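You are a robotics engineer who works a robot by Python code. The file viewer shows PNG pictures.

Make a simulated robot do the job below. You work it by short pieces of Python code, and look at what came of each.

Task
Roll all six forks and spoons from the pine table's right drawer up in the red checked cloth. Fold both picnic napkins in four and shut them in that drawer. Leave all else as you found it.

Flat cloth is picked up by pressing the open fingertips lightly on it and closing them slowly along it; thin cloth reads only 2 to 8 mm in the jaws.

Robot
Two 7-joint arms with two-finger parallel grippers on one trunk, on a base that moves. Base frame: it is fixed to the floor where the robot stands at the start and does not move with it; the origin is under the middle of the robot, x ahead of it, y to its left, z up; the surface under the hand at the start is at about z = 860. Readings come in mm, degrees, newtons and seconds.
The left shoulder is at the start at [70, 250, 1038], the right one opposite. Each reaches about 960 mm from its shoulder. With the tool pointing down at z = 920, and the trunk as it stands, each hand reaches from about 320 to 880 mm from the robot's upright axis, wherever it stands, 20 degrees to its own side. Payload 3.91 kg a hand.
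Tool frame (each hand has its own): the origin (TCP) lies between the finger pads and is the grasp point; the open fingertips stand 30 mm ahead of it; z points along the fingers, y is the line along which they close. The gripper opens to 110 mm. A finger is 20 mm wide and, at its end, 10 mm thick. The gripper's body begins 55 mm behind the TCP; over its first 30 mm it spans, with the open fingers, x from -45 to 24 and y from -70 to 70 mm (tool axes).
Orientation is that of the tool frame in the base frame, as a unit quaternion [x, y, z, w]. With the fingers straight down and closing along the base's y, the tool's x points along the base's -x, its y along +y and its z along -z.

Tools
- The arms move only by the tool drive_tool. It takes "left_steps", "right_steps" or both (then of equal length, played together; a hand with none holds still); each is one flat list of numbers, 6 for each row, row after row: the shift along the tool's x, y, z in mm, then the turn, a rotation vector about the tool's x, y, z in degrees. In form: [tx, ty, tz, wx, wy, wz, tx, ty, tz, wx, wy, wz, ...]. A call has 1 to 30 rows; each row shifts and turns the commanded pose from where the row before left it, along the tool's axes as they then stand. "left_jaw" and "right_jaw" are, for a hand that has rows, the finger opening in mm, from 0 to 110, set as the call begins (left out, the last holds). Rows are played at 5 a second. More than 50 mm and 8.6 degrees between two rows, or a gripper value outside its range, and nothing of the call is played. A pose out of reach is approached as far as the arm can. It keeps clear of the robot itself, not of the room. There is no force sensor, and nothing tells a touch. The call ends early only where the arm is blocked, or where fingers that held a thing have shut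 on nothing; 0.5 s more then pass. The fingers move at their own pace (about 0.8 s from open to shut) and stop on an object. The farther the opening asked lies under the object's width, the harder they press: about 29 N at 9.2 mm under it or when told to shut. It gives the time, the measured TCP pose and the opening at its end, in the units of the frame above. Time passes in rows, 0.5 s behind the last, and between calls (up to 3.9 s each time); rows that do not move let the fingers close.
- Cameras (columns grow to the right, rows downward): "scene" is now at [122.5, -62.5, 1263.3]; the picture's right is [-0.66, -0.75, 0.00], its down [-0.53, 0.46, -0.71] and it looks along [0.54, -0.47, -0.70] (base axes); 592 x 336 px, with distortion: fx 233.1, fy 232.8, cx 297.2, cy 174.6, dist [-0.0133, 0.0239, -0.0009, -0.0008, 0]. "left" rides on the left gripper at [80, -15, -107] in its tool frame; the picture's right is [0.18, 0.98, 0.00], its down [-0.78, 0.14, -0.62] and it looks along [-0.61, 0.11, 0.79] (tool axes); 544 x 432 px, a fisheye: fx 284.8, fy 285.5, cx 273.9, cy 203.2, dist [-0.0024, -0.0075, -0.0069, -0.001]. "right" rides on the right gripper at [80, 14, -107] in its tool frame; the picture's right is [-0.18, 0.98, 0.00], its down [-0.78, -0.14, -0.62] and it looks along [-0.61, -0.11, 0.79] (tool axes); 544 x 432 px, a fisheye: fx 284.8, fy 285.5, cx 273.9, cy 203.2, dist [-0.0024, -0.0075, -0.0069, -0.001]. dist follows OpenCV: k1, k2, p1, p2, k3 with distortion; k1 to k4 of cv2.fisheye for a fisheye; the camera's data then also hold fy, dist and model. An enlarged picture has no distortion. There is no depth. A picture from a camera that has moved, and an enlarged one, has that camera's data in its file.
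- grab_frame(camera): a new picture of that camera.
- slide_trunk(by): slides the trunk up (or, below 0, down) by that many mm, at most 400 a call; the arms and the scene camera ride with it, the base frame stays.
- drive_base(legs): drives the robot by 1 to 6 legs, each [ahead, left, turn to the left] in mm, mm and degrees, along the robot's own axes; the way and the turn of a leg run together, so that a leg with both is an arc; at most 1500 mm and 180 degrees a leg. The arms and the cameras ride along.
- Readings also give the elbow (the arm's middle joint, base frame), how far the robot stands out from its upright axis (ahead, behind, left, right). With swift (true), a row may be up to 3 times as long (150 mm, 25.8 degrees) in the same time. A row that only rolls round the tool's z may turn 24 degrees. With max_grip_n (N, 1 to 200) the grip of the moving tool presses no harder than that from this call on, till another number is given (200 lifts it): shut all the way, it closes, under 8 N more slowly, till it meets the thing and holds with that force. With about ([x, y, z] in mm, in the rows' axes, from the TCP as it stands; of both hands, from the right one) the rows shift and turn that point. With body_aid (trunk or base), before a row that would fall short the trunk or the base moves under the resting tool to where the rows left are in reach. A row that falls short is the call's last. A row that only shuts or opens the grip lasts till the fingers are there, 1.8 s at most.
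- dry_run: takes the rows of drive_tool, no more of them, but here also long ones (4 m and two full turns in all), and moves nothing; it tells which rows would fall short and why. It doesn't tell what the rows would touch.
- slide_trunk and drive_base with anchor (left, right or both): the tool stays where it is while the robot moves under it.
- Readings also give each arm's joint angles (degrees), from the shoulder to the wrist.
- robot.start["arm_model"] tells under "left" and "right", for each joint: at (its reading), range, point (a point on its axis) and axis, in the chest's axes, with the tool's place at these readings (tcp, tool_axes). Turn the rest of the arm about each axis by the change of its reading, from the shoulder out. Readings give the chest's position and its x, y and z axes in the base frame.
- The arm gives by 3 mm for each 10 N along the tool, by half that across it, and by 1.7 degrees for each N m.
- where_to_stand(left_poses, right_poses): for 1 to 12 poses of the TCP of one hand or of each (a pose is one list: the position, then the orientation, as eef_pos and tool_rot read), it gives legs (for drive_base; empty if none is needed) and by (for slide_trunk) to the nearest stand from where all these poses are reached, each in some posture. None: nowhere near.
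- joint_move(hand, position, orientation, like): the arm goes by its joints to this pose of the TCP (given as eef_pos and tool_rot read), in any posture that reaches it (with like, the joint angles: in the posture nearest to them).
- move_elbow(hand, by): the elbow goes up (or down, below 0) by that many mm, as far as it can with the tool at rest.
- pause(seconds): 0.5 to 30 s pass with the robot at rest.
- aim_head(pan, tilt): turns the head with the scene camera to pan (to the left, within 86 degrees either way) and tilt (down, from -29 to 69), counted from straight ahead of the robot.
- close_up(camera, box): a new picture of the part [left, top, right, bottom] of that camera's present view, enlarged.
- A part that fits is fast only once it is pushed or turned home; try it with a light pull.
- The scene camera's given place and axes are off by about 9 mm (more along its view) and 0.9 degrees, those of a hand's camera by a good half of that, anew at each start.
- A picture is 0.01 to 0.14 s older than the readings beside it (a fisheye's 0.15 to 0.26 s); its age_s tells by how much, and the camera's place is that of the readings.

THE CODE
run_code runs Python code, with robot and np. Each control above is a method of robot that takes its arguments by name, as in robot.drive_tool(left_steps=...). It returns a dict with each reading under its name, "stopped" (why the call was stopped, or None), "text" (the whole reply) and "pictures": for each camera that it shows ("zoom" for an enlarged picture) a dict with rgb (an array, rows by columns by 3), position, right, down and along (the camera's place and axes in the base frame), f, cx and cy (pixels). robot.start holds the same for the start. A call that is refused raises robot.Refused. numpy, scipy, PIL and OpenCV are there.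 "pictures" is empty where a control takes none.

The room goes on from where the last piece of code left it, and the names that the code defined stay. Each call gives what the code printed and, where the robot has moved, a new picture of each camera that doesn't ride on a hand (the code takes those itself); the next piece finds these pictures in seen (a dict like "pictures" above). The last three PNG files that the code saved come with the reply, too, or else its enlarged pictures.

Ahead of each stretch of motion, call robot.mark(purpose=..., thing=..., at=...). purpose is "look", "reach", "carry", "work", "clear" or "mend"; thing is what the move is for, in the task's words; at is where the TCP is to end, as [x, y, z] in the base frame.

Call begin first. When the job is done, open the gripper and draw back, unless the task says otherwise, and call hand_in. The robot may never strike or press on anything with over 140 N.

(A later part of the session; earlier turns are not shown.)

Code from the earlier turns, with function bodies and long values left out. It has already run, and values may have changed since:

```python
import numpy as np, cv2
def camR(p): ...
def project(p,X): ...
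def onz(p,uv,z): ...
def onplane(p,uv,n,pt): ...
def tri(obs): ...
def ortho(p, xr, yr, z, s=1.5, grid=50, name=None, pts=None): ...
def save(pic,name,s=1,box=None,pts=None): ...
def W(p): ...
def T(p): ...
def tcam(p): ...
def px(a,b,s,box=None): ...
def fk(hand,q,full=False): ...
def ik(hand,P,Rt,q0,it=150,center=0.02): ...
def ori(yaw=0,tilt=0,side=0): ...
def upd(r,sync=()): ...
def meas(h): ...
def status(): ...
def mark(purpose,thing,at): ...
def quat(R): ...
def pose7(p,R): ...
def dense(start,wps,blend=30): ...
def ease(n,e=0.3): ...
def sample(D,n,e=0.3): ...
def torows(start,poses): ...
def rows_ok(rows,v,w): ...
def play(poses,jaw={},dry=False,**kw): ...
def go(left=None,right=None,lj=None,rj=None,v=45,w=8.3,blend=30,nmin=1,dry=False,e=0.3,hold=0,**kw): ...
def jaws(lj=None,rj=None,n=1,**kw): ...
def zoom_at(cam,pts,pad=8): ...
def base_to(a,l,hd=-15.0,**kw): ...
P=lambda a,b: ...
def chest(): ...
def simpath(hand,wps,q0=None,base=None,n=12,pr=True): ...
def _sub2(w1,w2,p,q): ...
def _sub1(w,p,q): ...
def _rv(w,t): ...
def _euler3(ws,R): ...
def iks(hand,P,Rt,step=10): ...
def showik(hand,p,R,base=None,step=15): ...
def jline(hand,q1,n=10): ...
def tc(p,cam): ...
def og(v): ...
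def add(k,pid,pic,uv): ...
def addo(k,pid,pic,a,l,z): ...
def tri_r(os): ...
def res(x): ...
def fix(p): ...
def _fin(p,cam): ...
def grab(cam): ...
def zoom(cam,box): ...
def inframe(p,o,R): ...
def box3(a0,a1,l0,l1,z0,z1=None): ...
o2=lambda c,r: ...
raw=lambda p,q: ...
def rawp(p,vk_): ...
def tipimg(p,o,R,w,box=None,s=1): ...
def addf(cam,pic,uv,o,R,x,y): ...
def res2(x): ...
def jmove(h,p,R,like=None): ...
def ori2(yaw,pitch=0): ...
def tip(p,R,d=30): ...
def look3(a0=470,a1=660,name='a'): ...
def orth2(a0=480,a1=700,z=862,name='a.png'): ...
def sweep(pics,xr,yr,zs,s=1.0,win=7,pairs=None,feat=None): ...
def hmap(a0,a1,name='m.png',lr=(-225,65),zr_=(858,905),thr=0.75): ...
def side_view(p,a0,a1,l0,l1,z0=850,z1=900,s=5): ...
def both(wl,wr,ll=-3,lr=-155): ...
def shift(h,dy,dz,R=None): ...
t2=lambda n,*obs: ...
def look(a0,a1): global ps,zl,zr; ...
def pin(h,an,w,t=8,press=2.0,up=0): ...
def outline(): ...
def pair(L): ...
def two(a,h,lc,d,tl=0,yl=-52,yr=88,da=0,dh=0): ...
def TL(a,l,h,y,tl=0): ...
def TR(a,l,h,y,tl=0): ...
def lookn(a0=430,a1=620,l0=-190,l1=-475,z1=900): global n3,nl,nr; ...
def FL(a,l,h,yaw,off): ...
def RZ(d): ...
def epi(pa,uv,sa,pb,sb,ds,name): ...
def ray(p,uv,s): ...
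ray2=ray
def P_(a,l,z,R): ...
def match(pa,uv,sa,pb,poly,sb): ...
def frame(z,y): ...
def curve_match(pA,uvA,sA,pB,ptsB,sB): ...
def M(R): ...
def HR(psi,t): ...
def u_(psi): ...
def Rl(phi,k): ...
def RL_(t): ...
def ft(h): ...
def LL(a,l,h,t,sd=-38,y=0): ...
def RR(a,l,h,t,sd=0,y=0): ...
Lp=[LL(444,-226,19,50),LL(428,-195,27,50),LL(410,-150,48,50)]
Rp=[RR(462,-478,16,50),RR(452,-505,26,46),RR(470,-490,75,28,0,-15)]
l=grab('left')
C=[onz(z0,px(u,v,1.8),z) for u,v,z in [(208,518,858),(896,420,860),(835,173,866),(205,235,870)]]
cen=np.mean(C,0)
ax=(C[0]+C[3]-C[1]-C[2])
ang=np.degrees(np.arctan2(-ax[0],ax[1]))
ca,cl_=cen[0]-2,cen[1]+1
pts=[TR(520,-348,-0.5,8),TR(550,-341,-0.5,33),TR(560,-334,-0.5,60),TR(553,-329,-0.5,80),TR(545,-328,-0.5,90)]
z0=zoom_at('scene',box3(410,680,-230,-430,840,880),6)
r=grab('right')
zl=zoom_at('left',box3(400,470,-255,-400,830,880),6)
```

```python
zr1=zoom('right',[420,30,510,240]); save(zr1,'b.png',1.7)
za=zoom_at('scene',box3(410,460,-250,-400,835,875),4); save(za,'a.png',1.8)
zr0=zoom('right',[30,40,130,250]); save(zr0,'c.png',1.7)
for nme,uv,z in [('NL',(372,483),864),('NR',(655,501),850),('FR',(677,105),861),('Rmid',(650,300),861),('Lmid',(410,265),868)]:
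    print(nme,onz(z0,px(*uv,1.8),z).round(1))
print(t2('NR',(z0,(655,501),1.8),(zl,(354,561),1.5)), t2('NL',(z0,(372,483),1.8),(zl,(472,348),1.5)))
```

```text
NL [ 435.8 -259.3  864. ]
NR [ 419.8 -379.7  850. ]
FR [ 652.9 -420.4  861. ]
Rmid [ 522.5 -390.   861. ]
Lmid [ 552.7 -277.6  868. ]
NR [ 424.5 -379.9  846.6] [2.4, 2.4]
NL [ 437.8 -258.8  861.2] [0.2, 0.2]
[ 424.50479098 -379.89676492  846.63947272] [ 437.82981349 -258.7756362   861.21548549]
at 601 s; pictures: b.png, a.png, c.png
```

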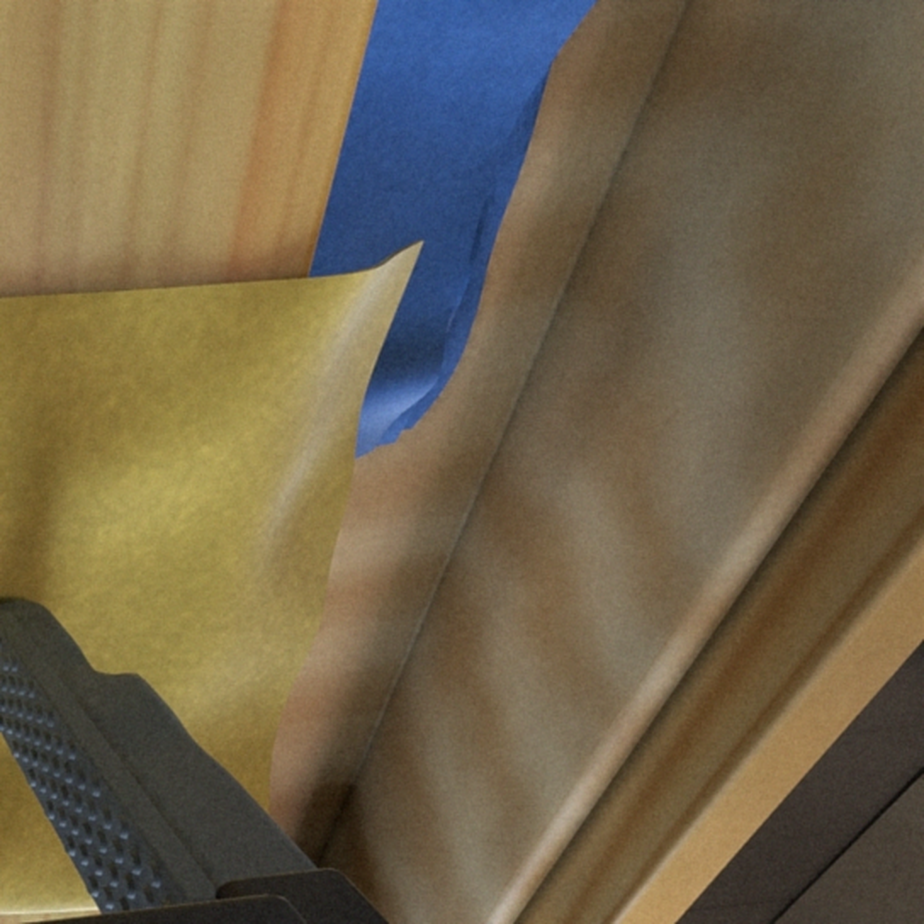

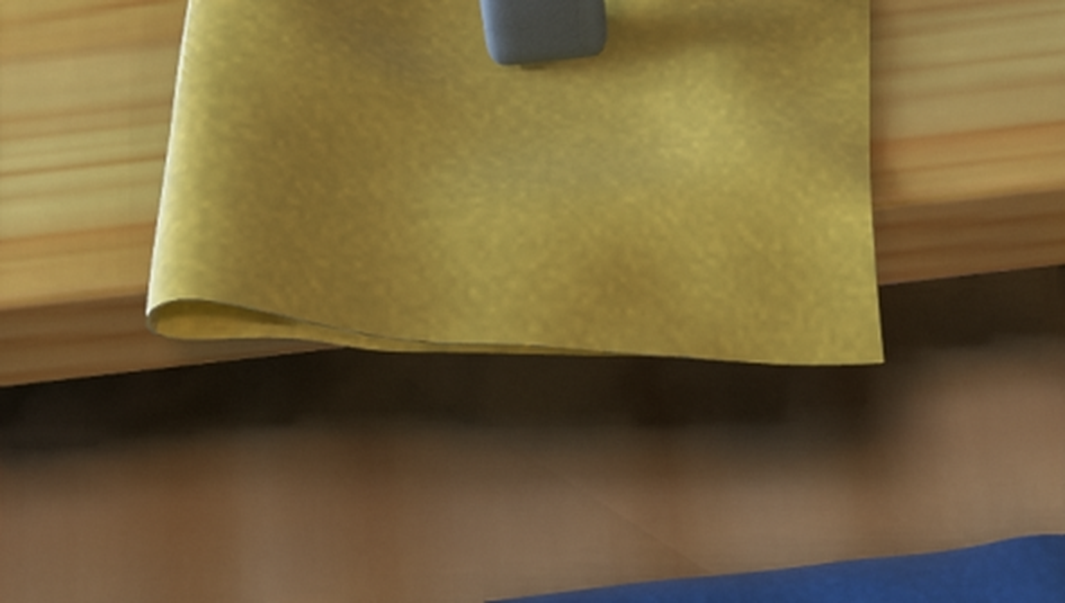

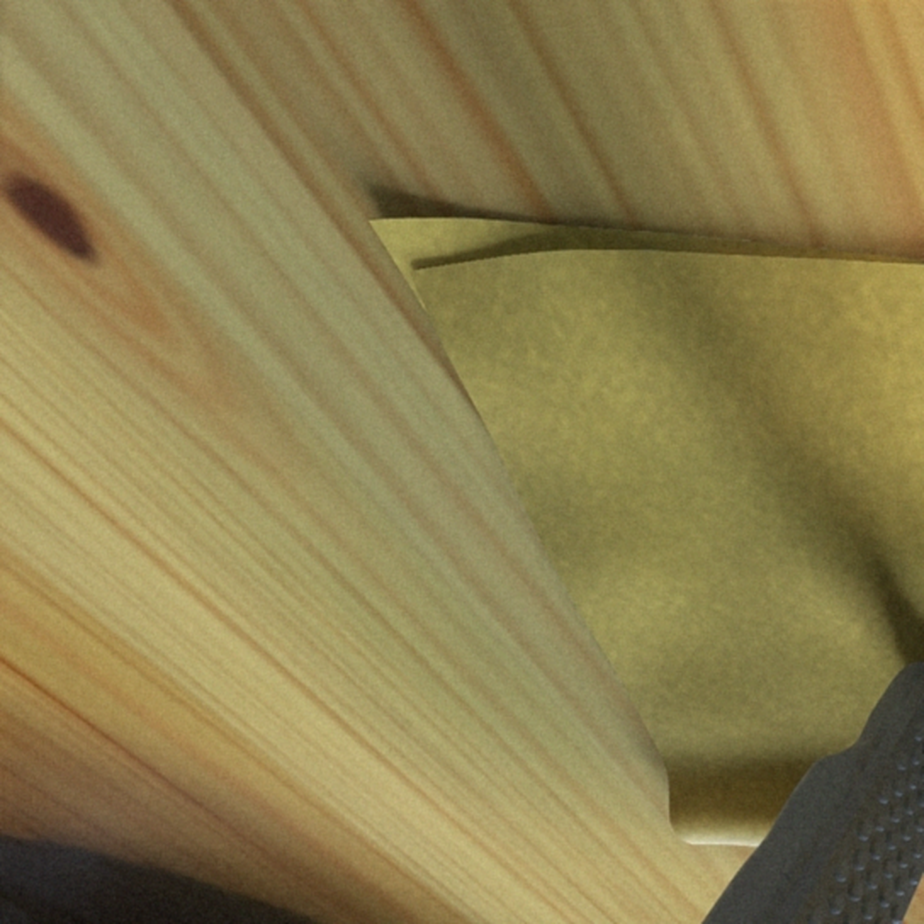

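```python
mark('work','yellow napkin (square it to the edge)',TR(540,-328,-0.5,99)[0])
go(right=[TR(540,-328,-0.5,99)],v=6,w=3.5,hold=1)
status()
za=zoom_at('scene',box3(410,460,-255,-410,835,875),4); save(za,'a.png',1.8)
zl=zoom_at('left',box3(400,470,-255,-400,830,880),6); save(zl,'b.png',1.5)
r=grab('right'); save(r,'r.png',1.6)
```

```text
left T [ 392.7 -130.3  926.5] z [ 0.6  -0.62 -0.5 ] y [0.64 0.01 0.77] w 13.8 err [0.8 1.2 0. ] 0.5 q [ 42.  78. -74. 142.  18. -27. -14.] elb [ 110.  307. 1105.]
right T [ 539.5 -327.7  889.4] z [-0.01 -0.   -1.  ] y [-0.99 -0.15  0.01] w 109.8 err [-0.5  0.3  1.3] 0.5 q [ 86.  17. -99.  92.  86. -80. -23.] elb [ 430. -678. 1145.]
base T [ -27.7 -330.9] -14.5 chest z 1174.7 clock 602.5 stopped None out [640.0, 290.0, 710.0, 420.0]
at 602 s; pictures: scene, a.png, b.png, r.png
```

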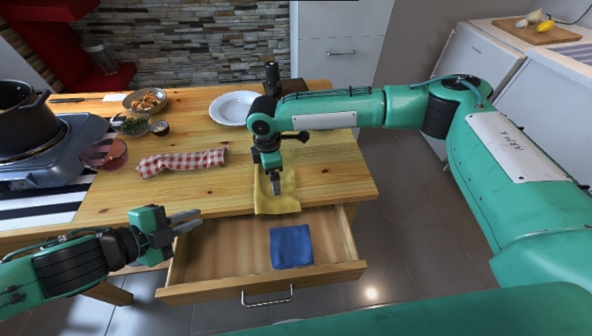

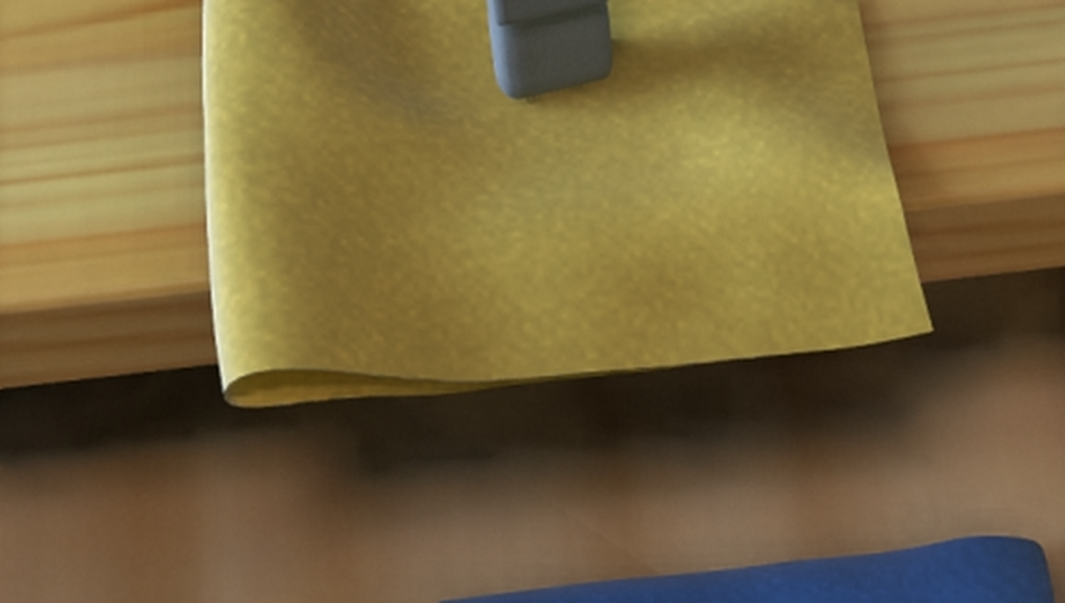

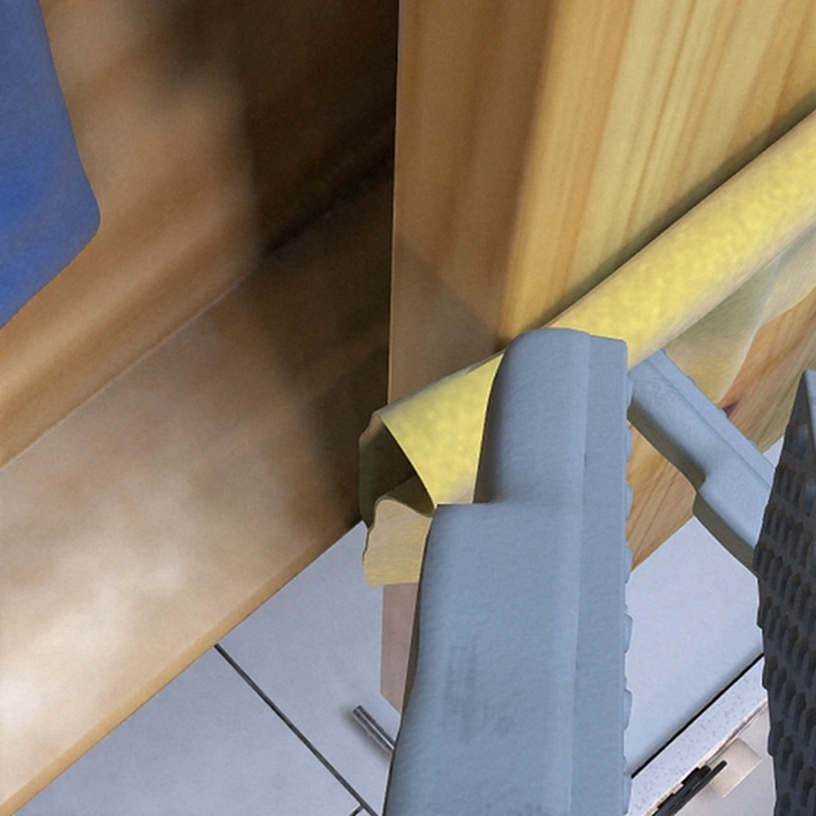

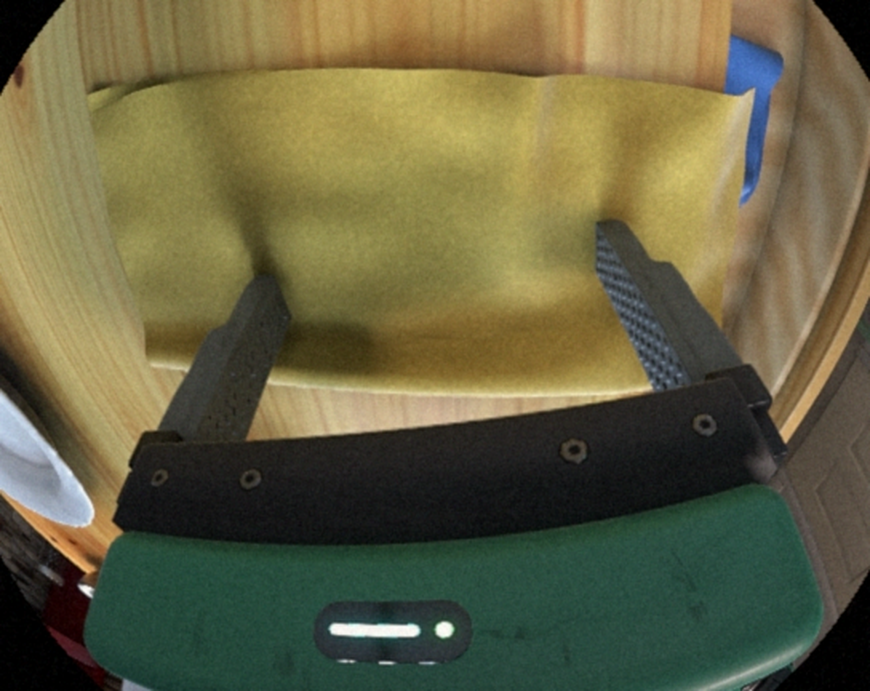

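```python
NR=t2('NR',(za,(932,330),1.8),(zl,(368,585),1.5)); NL=t2('NL',(za,(224,395),1.8),(zl,(378,411),1.5))
print(curve_match(za,(560,375),1.8,zl,[(378,411),(362,445),(361,500),(368,530),(364,560),(368,585)],1.5))
print(curve_match(za,(450,380),1.8,zl,[(378,411),(400,450),(418,475),(385,495),(372,520),(364,560)],1.5))
lc=(NR[1]+NL[1])/2; print(lc)
pts=[TR(538,-328,16,99),TR(490,-331,48,95,16),TR(425,-335,40,90,42),P_(408,lc,872,ori(90,58)),P_(412,lc,857,ori(90,62))]
go(right=pts,dry=True)
```

```text
NR [ 428.1 -399.4  849.2] [1.8, 1.8]
NL [ 425.7 -276.7  854.9] [0.3, 0.3]
(np.float64(0.0), array([ 417.22836933, -334.2259383 ,  863.04993172]), array([367.72413793, 583.27586207]))
(np.float64(0.0), array([ 420.4534778 , -315.53256661,  859.8886631 ]), array([370.06896552, 529.65517241]))
-338.0652701698164
DRY every row is in reach
at 602 s; pictures: scene
```

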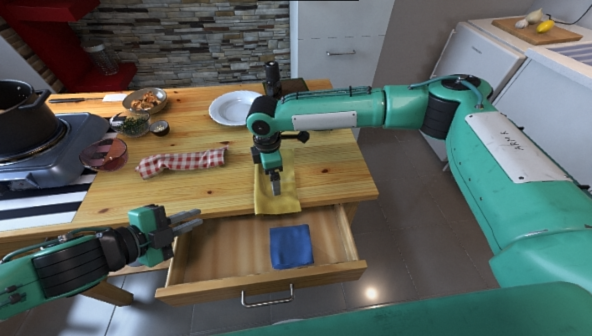

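```python
lc=-338; Rg=ori(90,62)
mark('reach','yellow napkin (short end of the strip)',P_(445,lc,865,Rg)[0])
go(right=[TR(536,-328,18,98,2)],v=20)
go(right=[TR(490,-331,50,95,18),TR(435,-336,42,90,44),P_(419,lc,872,ori(90,59)),P_(423,lc,852,Rg)],rj=46,v=35,w=8.3,blend=15)
go(right=[P_(448,lc,851,Rg)],v=12,hold=1)
status()
zr=zoom('right',[160,60,390,260]); save(zr,'c.png',1.5)
zl=zoom_at('left',box3(400,470,-275,-400,830,880),6); save(zl,'b.png',1.5)
```

```text
left T [ 392.7 -130.4  926.4] z [ 0.6  -0.62 -0.5 ] y [0.64 0.01 0.77] w 13.8 err [ 0.8  1.1 -0.1] 0.5 q [ 44.  79. -74. 143.  21. -27. -15.] elb [ 109.  308. 1100.]
right T [ 421.3 -337.7  865.9] z [ 0.88 -0.   -0.47] y [-0.47 -0.   -0.88] w 46.7 err [-0.3  0.3  0.8] 0.3 q [  88.    5. -128.  127.   18. -106.   45.] elb [ 442. -599. 1138.]
base T [ -27.7 -330.9] -14.5 chest z 1166.1 clock 606.6 stopped None out [550.0, 290.0, 710.0, 360.0]
at 607 s; pictures: scene, c.png, b.png
```

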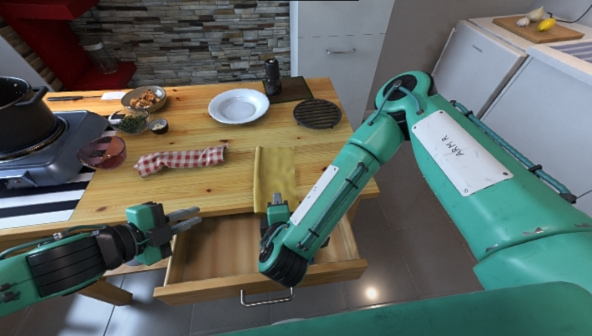

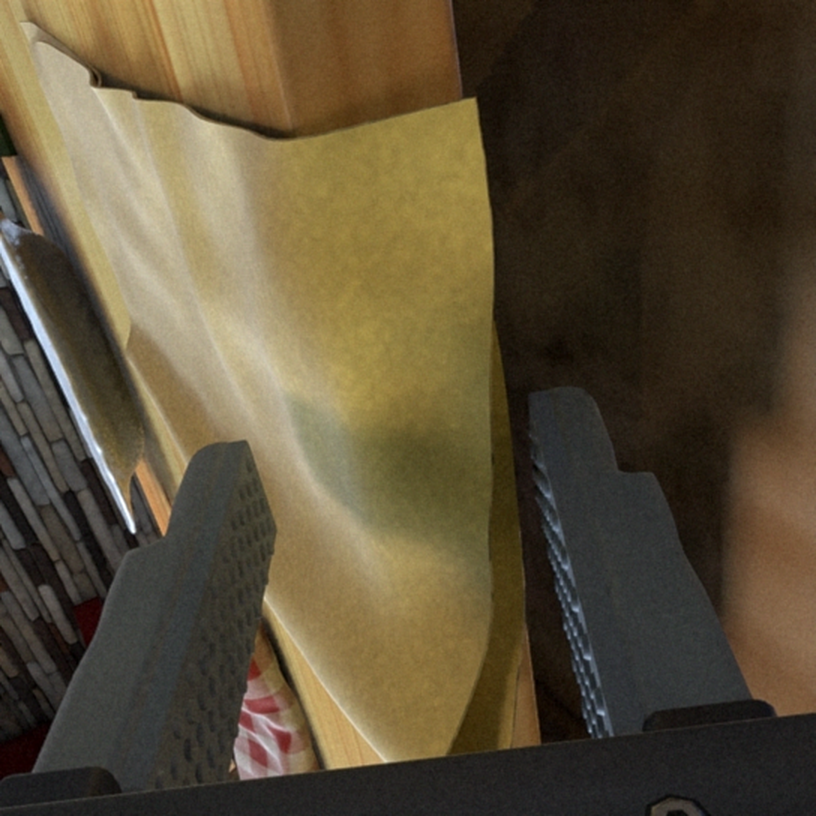

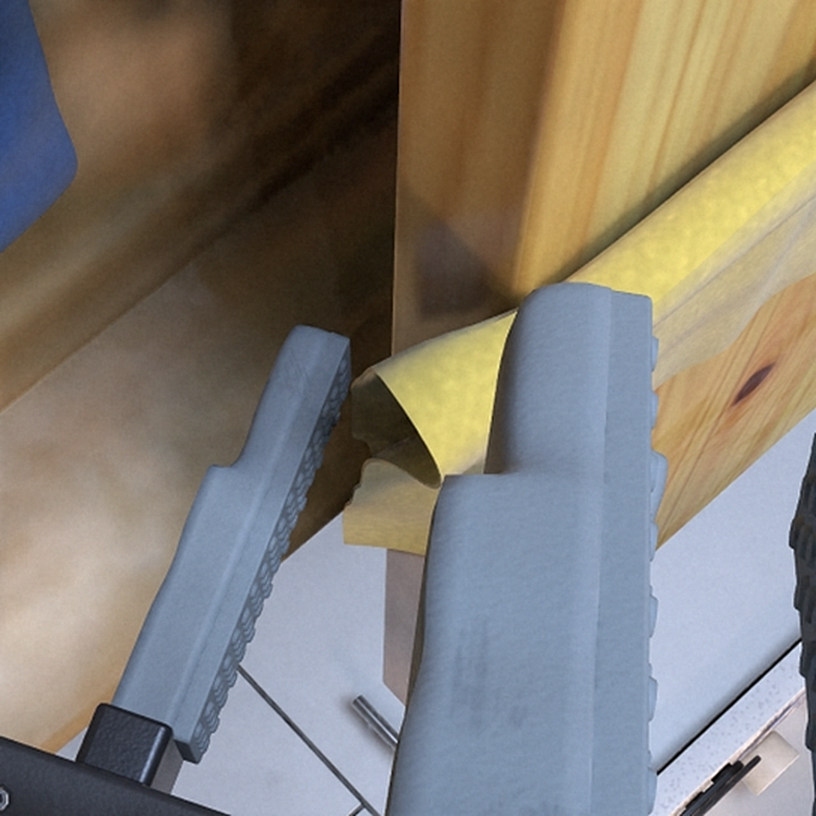

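```python
mark('reach','yellow napkin (grip both layers)',P_(444,lc,868,Rg)[0])
go(right=[P_(448,lc,860,Rg),P_(446,lc,866,Rg)],v=8,blend=4)
go(right=[P_(444,lc,868,Rg)],rj=0,max_grip_n=7,v=1,hold=3)
jaws(rj=0,max_grip_n=22)
status()
zr=zoom('right',[160,60,390,260]); save(zr,'c.png',1.5)
zl=zoom_at('left',box3(400,470,-275,-400,830,880),6); save(zl,'b.png',1.5)
```

```text
left T [ 392.7 -130.4  926.5] z [ 0.6  -0.62 -0.5 ] y [0.64 0.01 0.77] w 13.8 err [0.8 1.1 0. ] 0.5 q [ 44.  79. -74. 143.  21. -27. -15.] elb [ 109.  308. 1100.]
right T [ 417.  -337.6  883.1] z [ 0.88 -0.   -0.47] y [-0.47 -0.   -0.88] w 2.2 err [-0.5  0.4  1. ] 0.3 q [  89.    6. -126.  129.   20. -107.   44.] elb [ 443. -602. 1146.]
base T [ -27.7 -330.9] -14.5 chest z 1166.1 clock 612.4 stopped None out [550.0, 290.0, 710.0, 360.0]
at 612 s; pictures: scene, c.png, b.png
```

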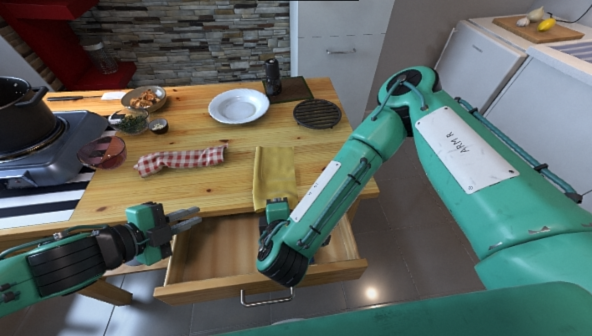

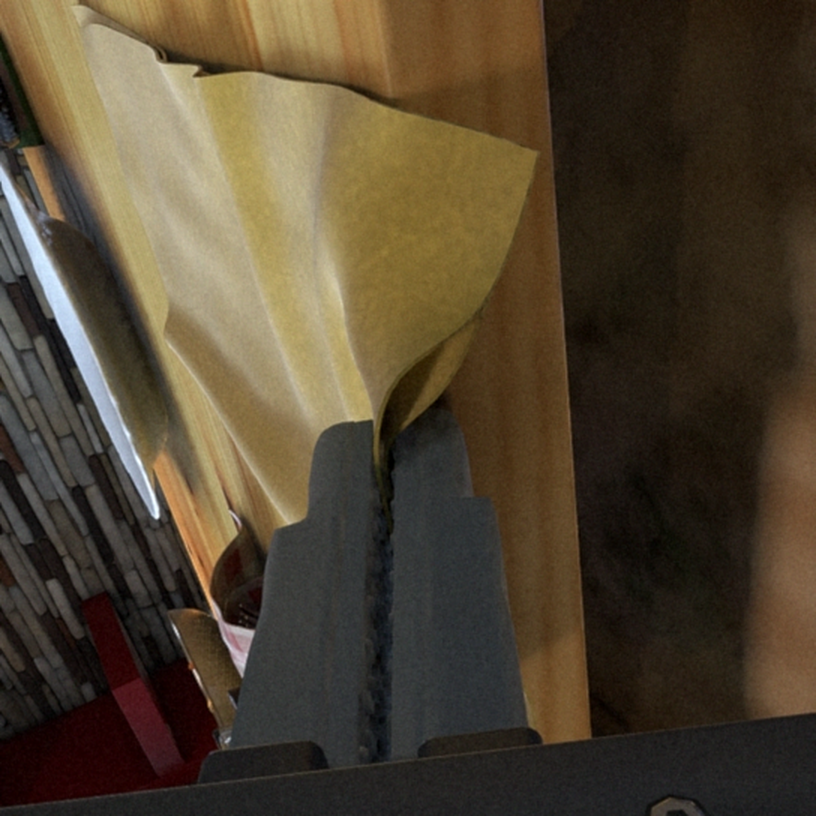

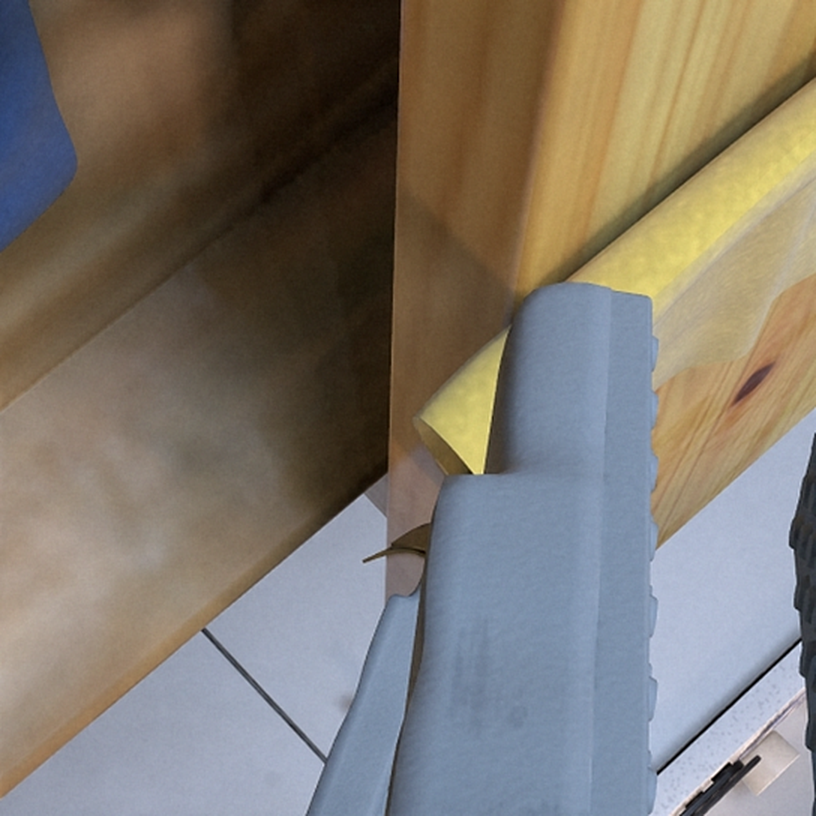

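```python
pts=[TR(432,lc,45,90,52),TR(410,lc,85,90,38),TR(390,lc,106,90,24)]
mark('work','yellow napkin (second fold, lift the end)',pts[-1][0])
go(right=pts,v=16,w=6,hold=2)
status()
zr=zoom('right',[110,30,370,260]); save(zr,'c.png',1.7)
z0=zoom_at('scene',box3(420,600,-260,-420,850,900),6); save(z0,'a.png',1.8)
zl=zoom_at('left',box3(380,580,-275,-400,850,960),6); save(zl,'b.png',1.5)
```

```text
left T [ 392.7 -130.4  926.5] z [ 0.6  -0.62 -0.5 ] y [0.64 0.01 0.77] w 13.8 err [0.8 1.1 0. ] 0.5 q [ 44.  79. -75. 143.  20. -27. -15.] elb [ 109.  308. 1101.]
right T [ 377.4 -338.3  992.9] z [ 0.4  -0.   -0.91] y [-0.91 -0.   -0.4 ] w 2.2 err [-0.4 -0.3  0.9] 0.2 q [ 96.  18. -95. 132.  71. -94.  24.] elb [ 428. -685. 1206.]
base T [ -27.7 -330.9] -14.5 chest z 1166.2 clock 616.0 stopped None out [530.0, 290.0, 710.0, 430.0]
at 616 s; pictures: scene, c.png, a.png, b.png
```

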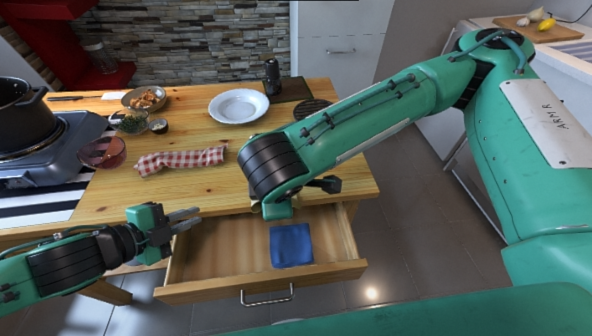

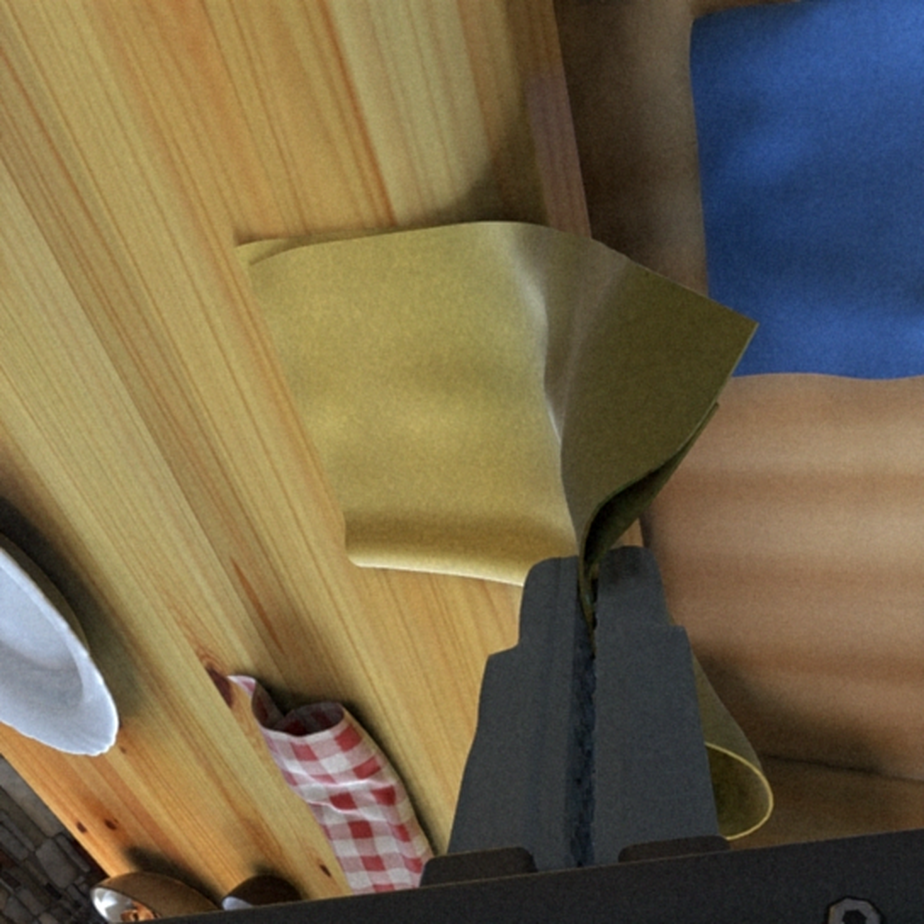

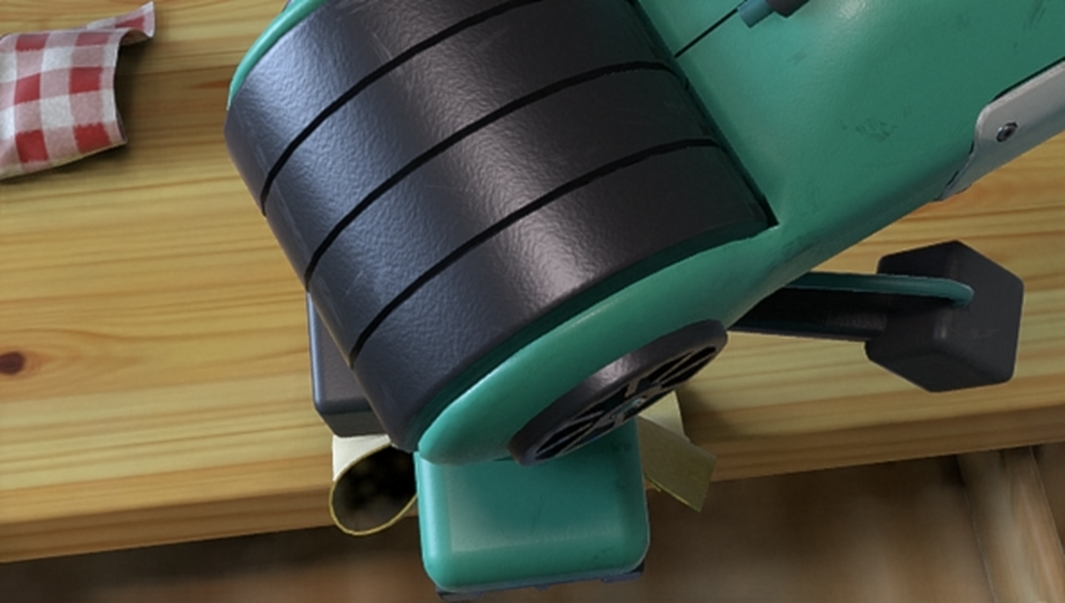

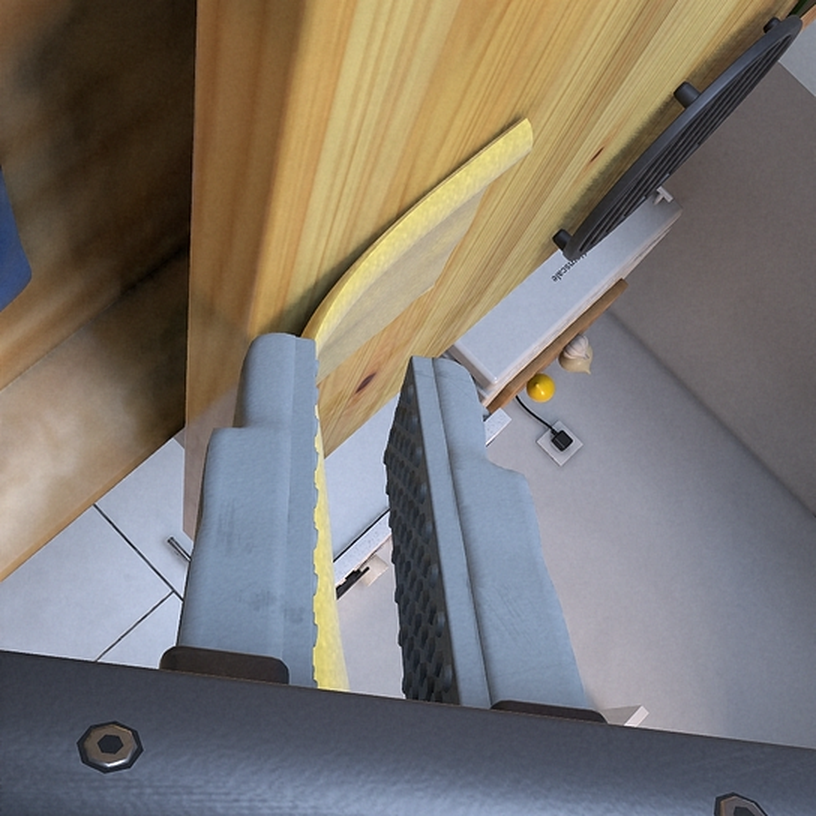

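```python
FR=onz(zr,px(236,246,1.7),861); FR2=onz(zr,px(250,264,1.7),861); FL=onz(zr,px(352,563,1.7),865)
print(FR.round(1),FR2.round(1),FL.round(1),onz(zr,px(300,400,1.7),861).round(1))
print('right edge',onz(zr,px(400,230,1.7),861).round(1),'left edge',onz(zr,px(440,574,1.7),866).round(1),'table edge',onz(zr,px(510,20,1.7),858.5).round(1))
print(t2('FL',(zr,(352,563),1.7),(zl,(531,128),1.5)))
```

```text
[ 557.3 -393.2  861. ] [ 554.4 -387.6  861. ] [ 560.8 -276.6  865. ] [ 556.9 -342.8  861. ]
right edge [ 490.7 -390.7  861. ] left edge [ 515.7 -275.1  866. ] table edge [ 442.7 -429.7  858.5]
FL [ 565.8 -273.9  863.3] [2.2, 2.2]
[ 565.79367337 -273.91285307  863.31626472]
at 616 s; pictures: none, as the robot has not moved
```

```python
mark('work','yellow napkin (second fold)',TR(520,-335,18,89,-52)[0])
go(right=[TR(374,-338,106,90,22)],v=9,w=6,hold=1)
go(right=[TR(405,-337,110,90,10),TR(440,-336,104,89,-2)],v=18,w=6,hold=1)
status()
zr=zoom('right',[110,30,370,260]); save(zr,'c.png',1.7)
zl=zoom_at('left',box3(380,580,-275,-400,850,960),6); save(zl,'b.png',1.5)
```

```text
left T [ 392.5 -130.4  926.6] z [ 0.6  -0.62 -0.5 ] y [0.64 0.01 0.77] w 13.8 err [0.6 1.1 0.1] 0.5 q [ 44.  79. -75. 143.  20. -27. -15.] elb [ 109.  308. 1101.]
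right T [ 440.2 -336.5  993. ] z [-0.03 -0.   -1.  ] y [-1.    0.02  0.03] w 2.2 err [-0.8 -0.5  0.4] 0.2 q [ 92.  22. -89. 111.  94. -91.   1.] elb [ 423. -708. 1178.]
base T [ -27.7 -330.9] -14.5 chest z 1165.7 clock 618.9 stopped None out [530.0, 290.0, 710.0, 440.0]
at 619 s; pictures: scene, c.png, b.png
```

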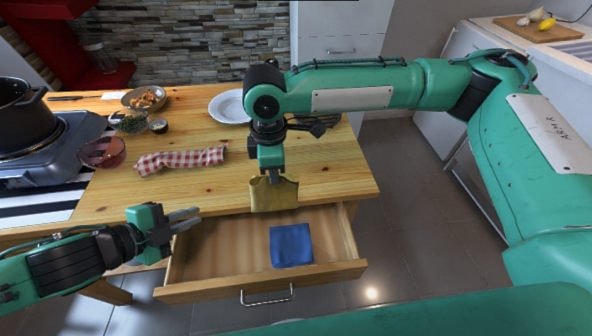

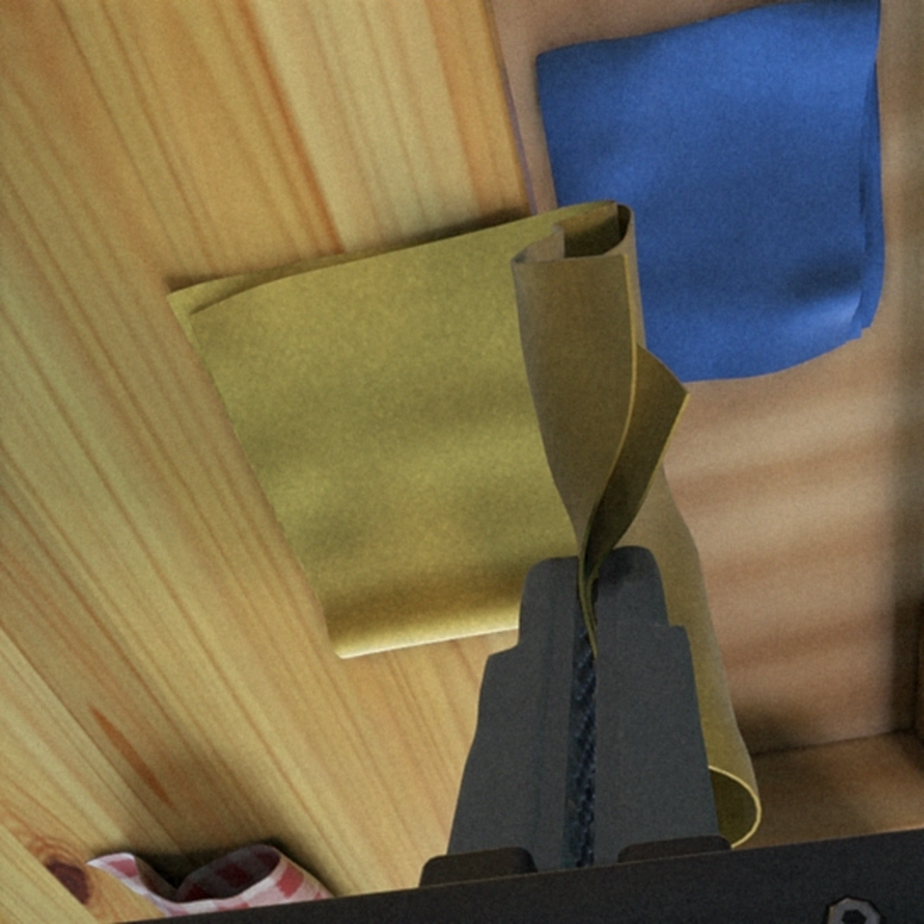

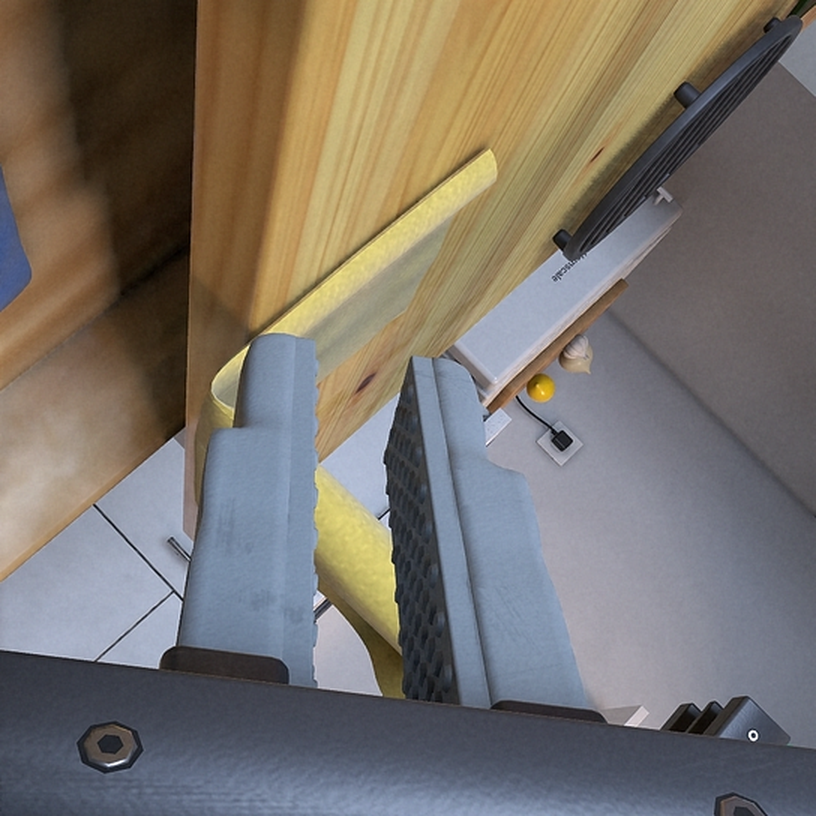

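```python
FR=onz(zr,px(167,296,1.7),861); FR2=onz(zr,px(190,316,1.7),861); FL=onz(zr,px(338,655,1.7),865); FM=onz(zr,px(258,485,1.7),861)
RE=onz(zr,px(500,224,1.7),861); LE=onz(zr,px(515,628,1.7),866)
print(FR.round(1),FR2.round(1),FL.round(1),FM.round(1),RE.round(1),LE.round(1))
p,Rm=meas('right')[:2]
o,d=ray2(zr,(595,652),1.7); o=Rm.T@(o-p); d=Rm.T@d; print('hem in tool',(o+d*(0-o[1])/d[1]).round(1),(o+d*(10-o[0])/d[0]).round(1),(o+d*(0-o[0])/d[0]).round(1))
fa=(FR2[0]+FL[0]+2*FM[0])/4; fl_=(FR2[1]+FL[1])/2; yw=90+np.degrees(np.arctan2(-(FL[0]-FR2[0]),FL[1]-FR2[1]))
print(fa,fl_,yw)
```

```text
[ 541.8 -390.8  861. ] [ 538.5 -385.2  861. ] [ 542.1 -275.2  865. ] [ 542.6 -337.4  861. ] [ 451.3 -389.3  861. ] [ 478.7 -273.4  866. ]
hem in tool [2.1 0.  8.8] [10.   1.6 -2.6] [ 0.  -0.4 11.8]
541.411904798269 -330.19868239521156 88.11826447383325
at 619 s; pictures: none, as the robot has not moved
```

```python
pts=[TR(484,-334,78,88.5,-28),TR(508,-333,44,88,-45),TR(518.5,-332.5,18,88,-52)]
mark('work','yellow napkin (second fold)',pts[-1][0])
go(right=pts,v=16,w=6,hold=2)
status()
zr=zoom('right',[110,30,390,260]); save(zr,'c.png',1.7)
z0=zoom_at('scene',box3(410,560,-260,-410,850,900),6); save(z0,'a.png',1.8)
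zl=zoom_at('left',box3(400,570,-265,-400,850,900),6); save(zl,'b.png',1.5)
```

```text
left T [ 392.7 -130.5  926.5] z [ 0.6  -0.62 -0.5 ] y [0.64 0.01 0.76] w 13.8 err [0.8 1.  0. ] 0.4 q [ 44.  79. -75. 143.  20. -27. -15.] elb [ 109.  308. 1101.]
right T [ 541.1 -332.9  896.1] z [-0.79  0.   -0.62] y [-0.62  0.04  0.79] w 2.2 err [-1.  -0.4  1. ] 0.1 q [  81.    5.  -98.   54.  128. -111.  -35.] elb [ 437. -596. 1097.]
base T [ -27.7 -330.9] -14.5 chest z 1165.4 clock 622.4 stopped None out [780.0, 290.0, 710.0, 340.0]
at 622 s; pictures: scene, c.png, a.png, b.png
```

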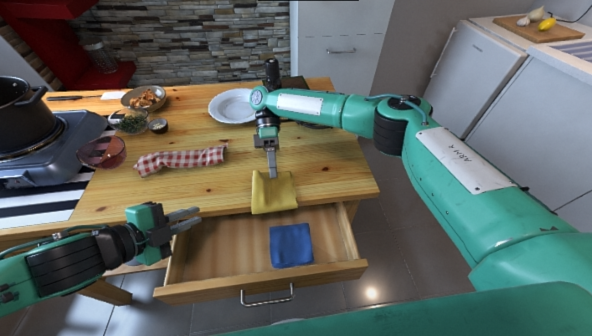

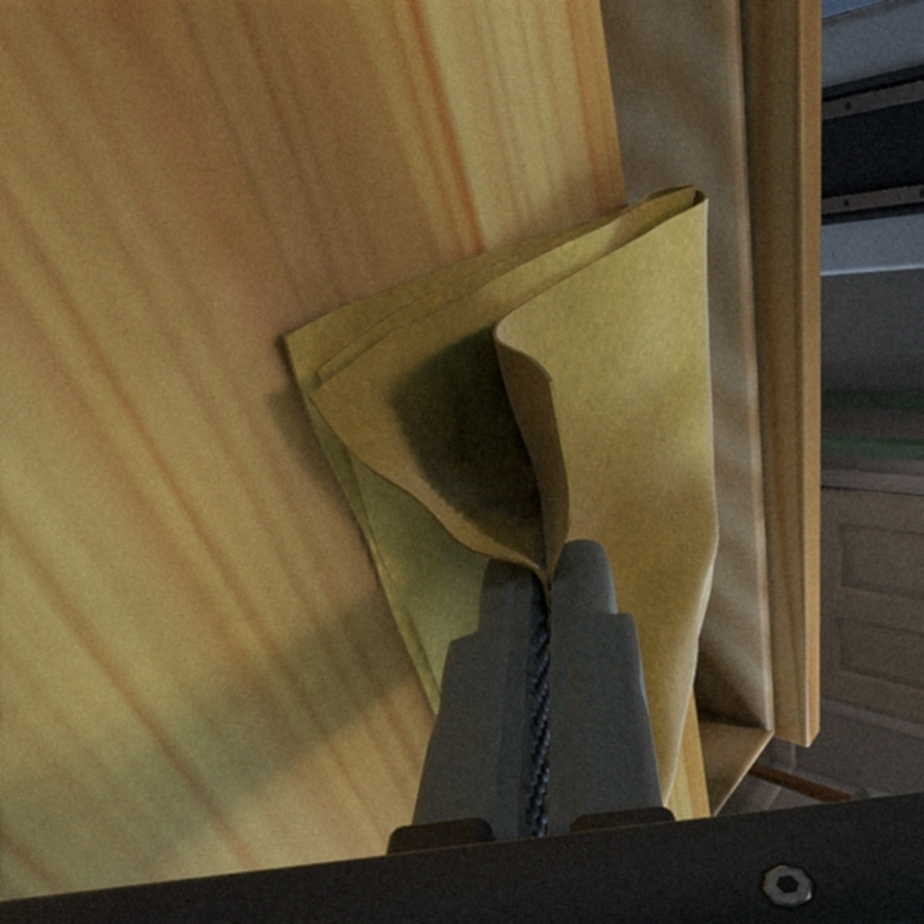

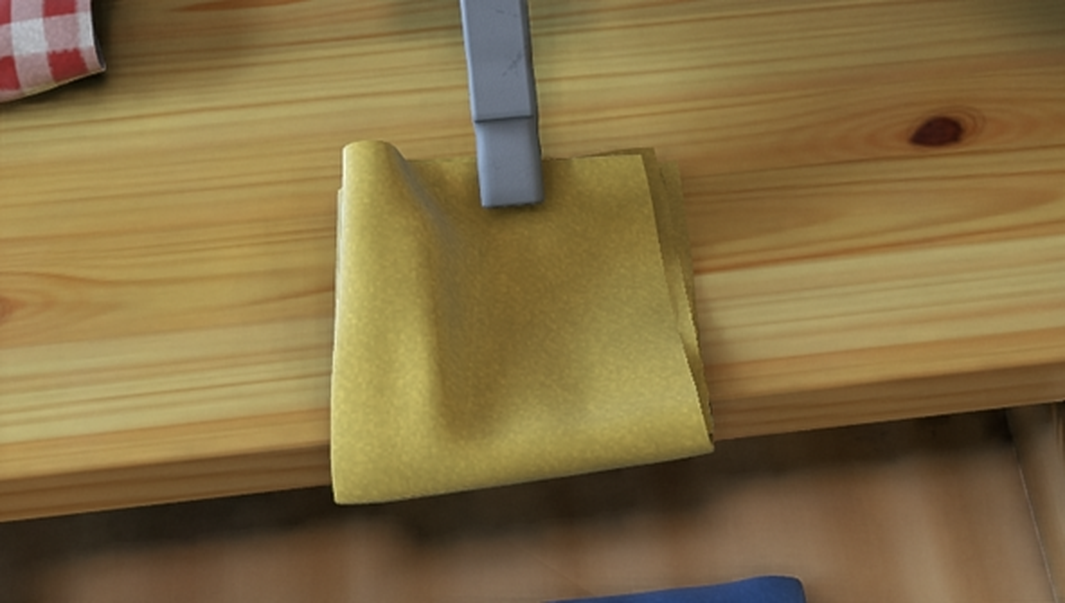

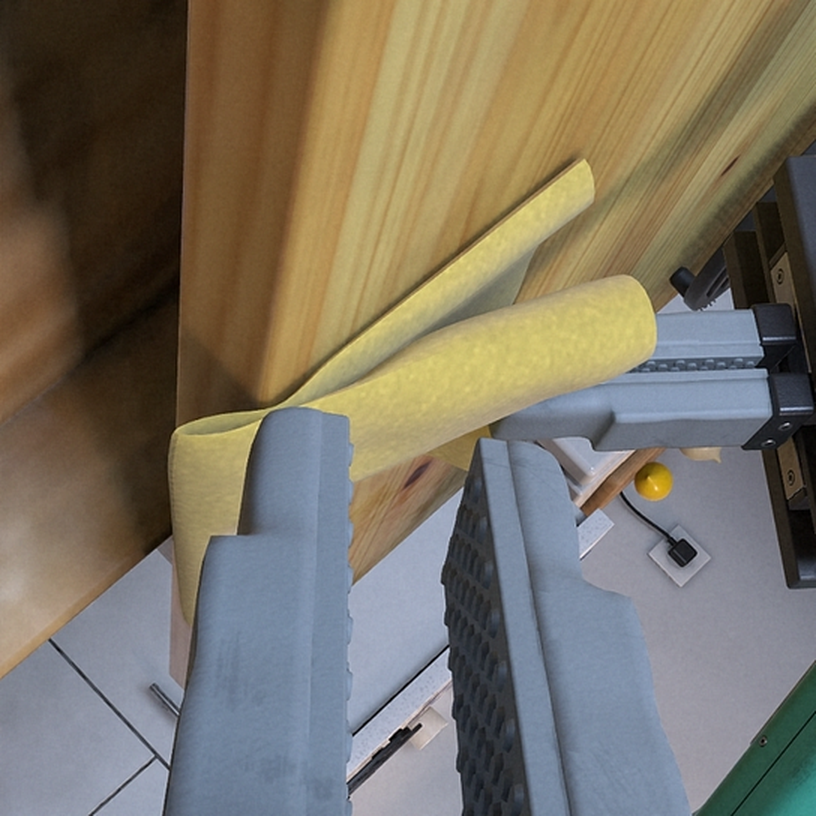

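```python
mark('clear','yellow napkin (second fold)',TR(555,-333,60,88,-25)[0])
jaws(rj=13)
go(right=[TR(540,-333.5,19,88,-50),TR(556,-334,24,88,-47),TR(560,-334,55,88,-32),TR(500,-333,80,89,-2)],v=20,w=7,blend=15,hold=2)
status()
zr=zoom('right',[110,30,390,260]); save(zr,'c.png',1.7)
z0=zoom_at('scene',box3(410,560,-260,-410,850,900),6); save(z0,'a.png',1.8)
zl=zoom_at('left',box3(400,570,-265,-400,850,900),6); save(zl,'b.png',1.5)
```

```text
left T [ 392.8 -130.4  926.4] z [ 0.6  -0.62 -0.5 ] y [0.64 0.01 0.76] w 13.8 err [ 0.9  1.2 -0.1] 0.4 q [ 45.  79. -75. 143.  21. -27. -15.] elb [ 109.  308. 1100.]
right T [ 500.3 -333.4  968.9] z [-0.04 -0.   -1.  ] y [-1.    0.02  0.04] w 13.1 err [-0.7 -0.4  0.3] 0.3 q [  99.   19. -101.  101.   98.  -81.   -8.] elb [ 424. -692. 1218.]
base T [ -27.7 -330.9] -14.5 chest z 1163.4 clock 625.6 stopped None out [590.0, 290.0, 710.0, 430.0]
at 626 s; pictures: scene, c.png, a.png, b.png
```

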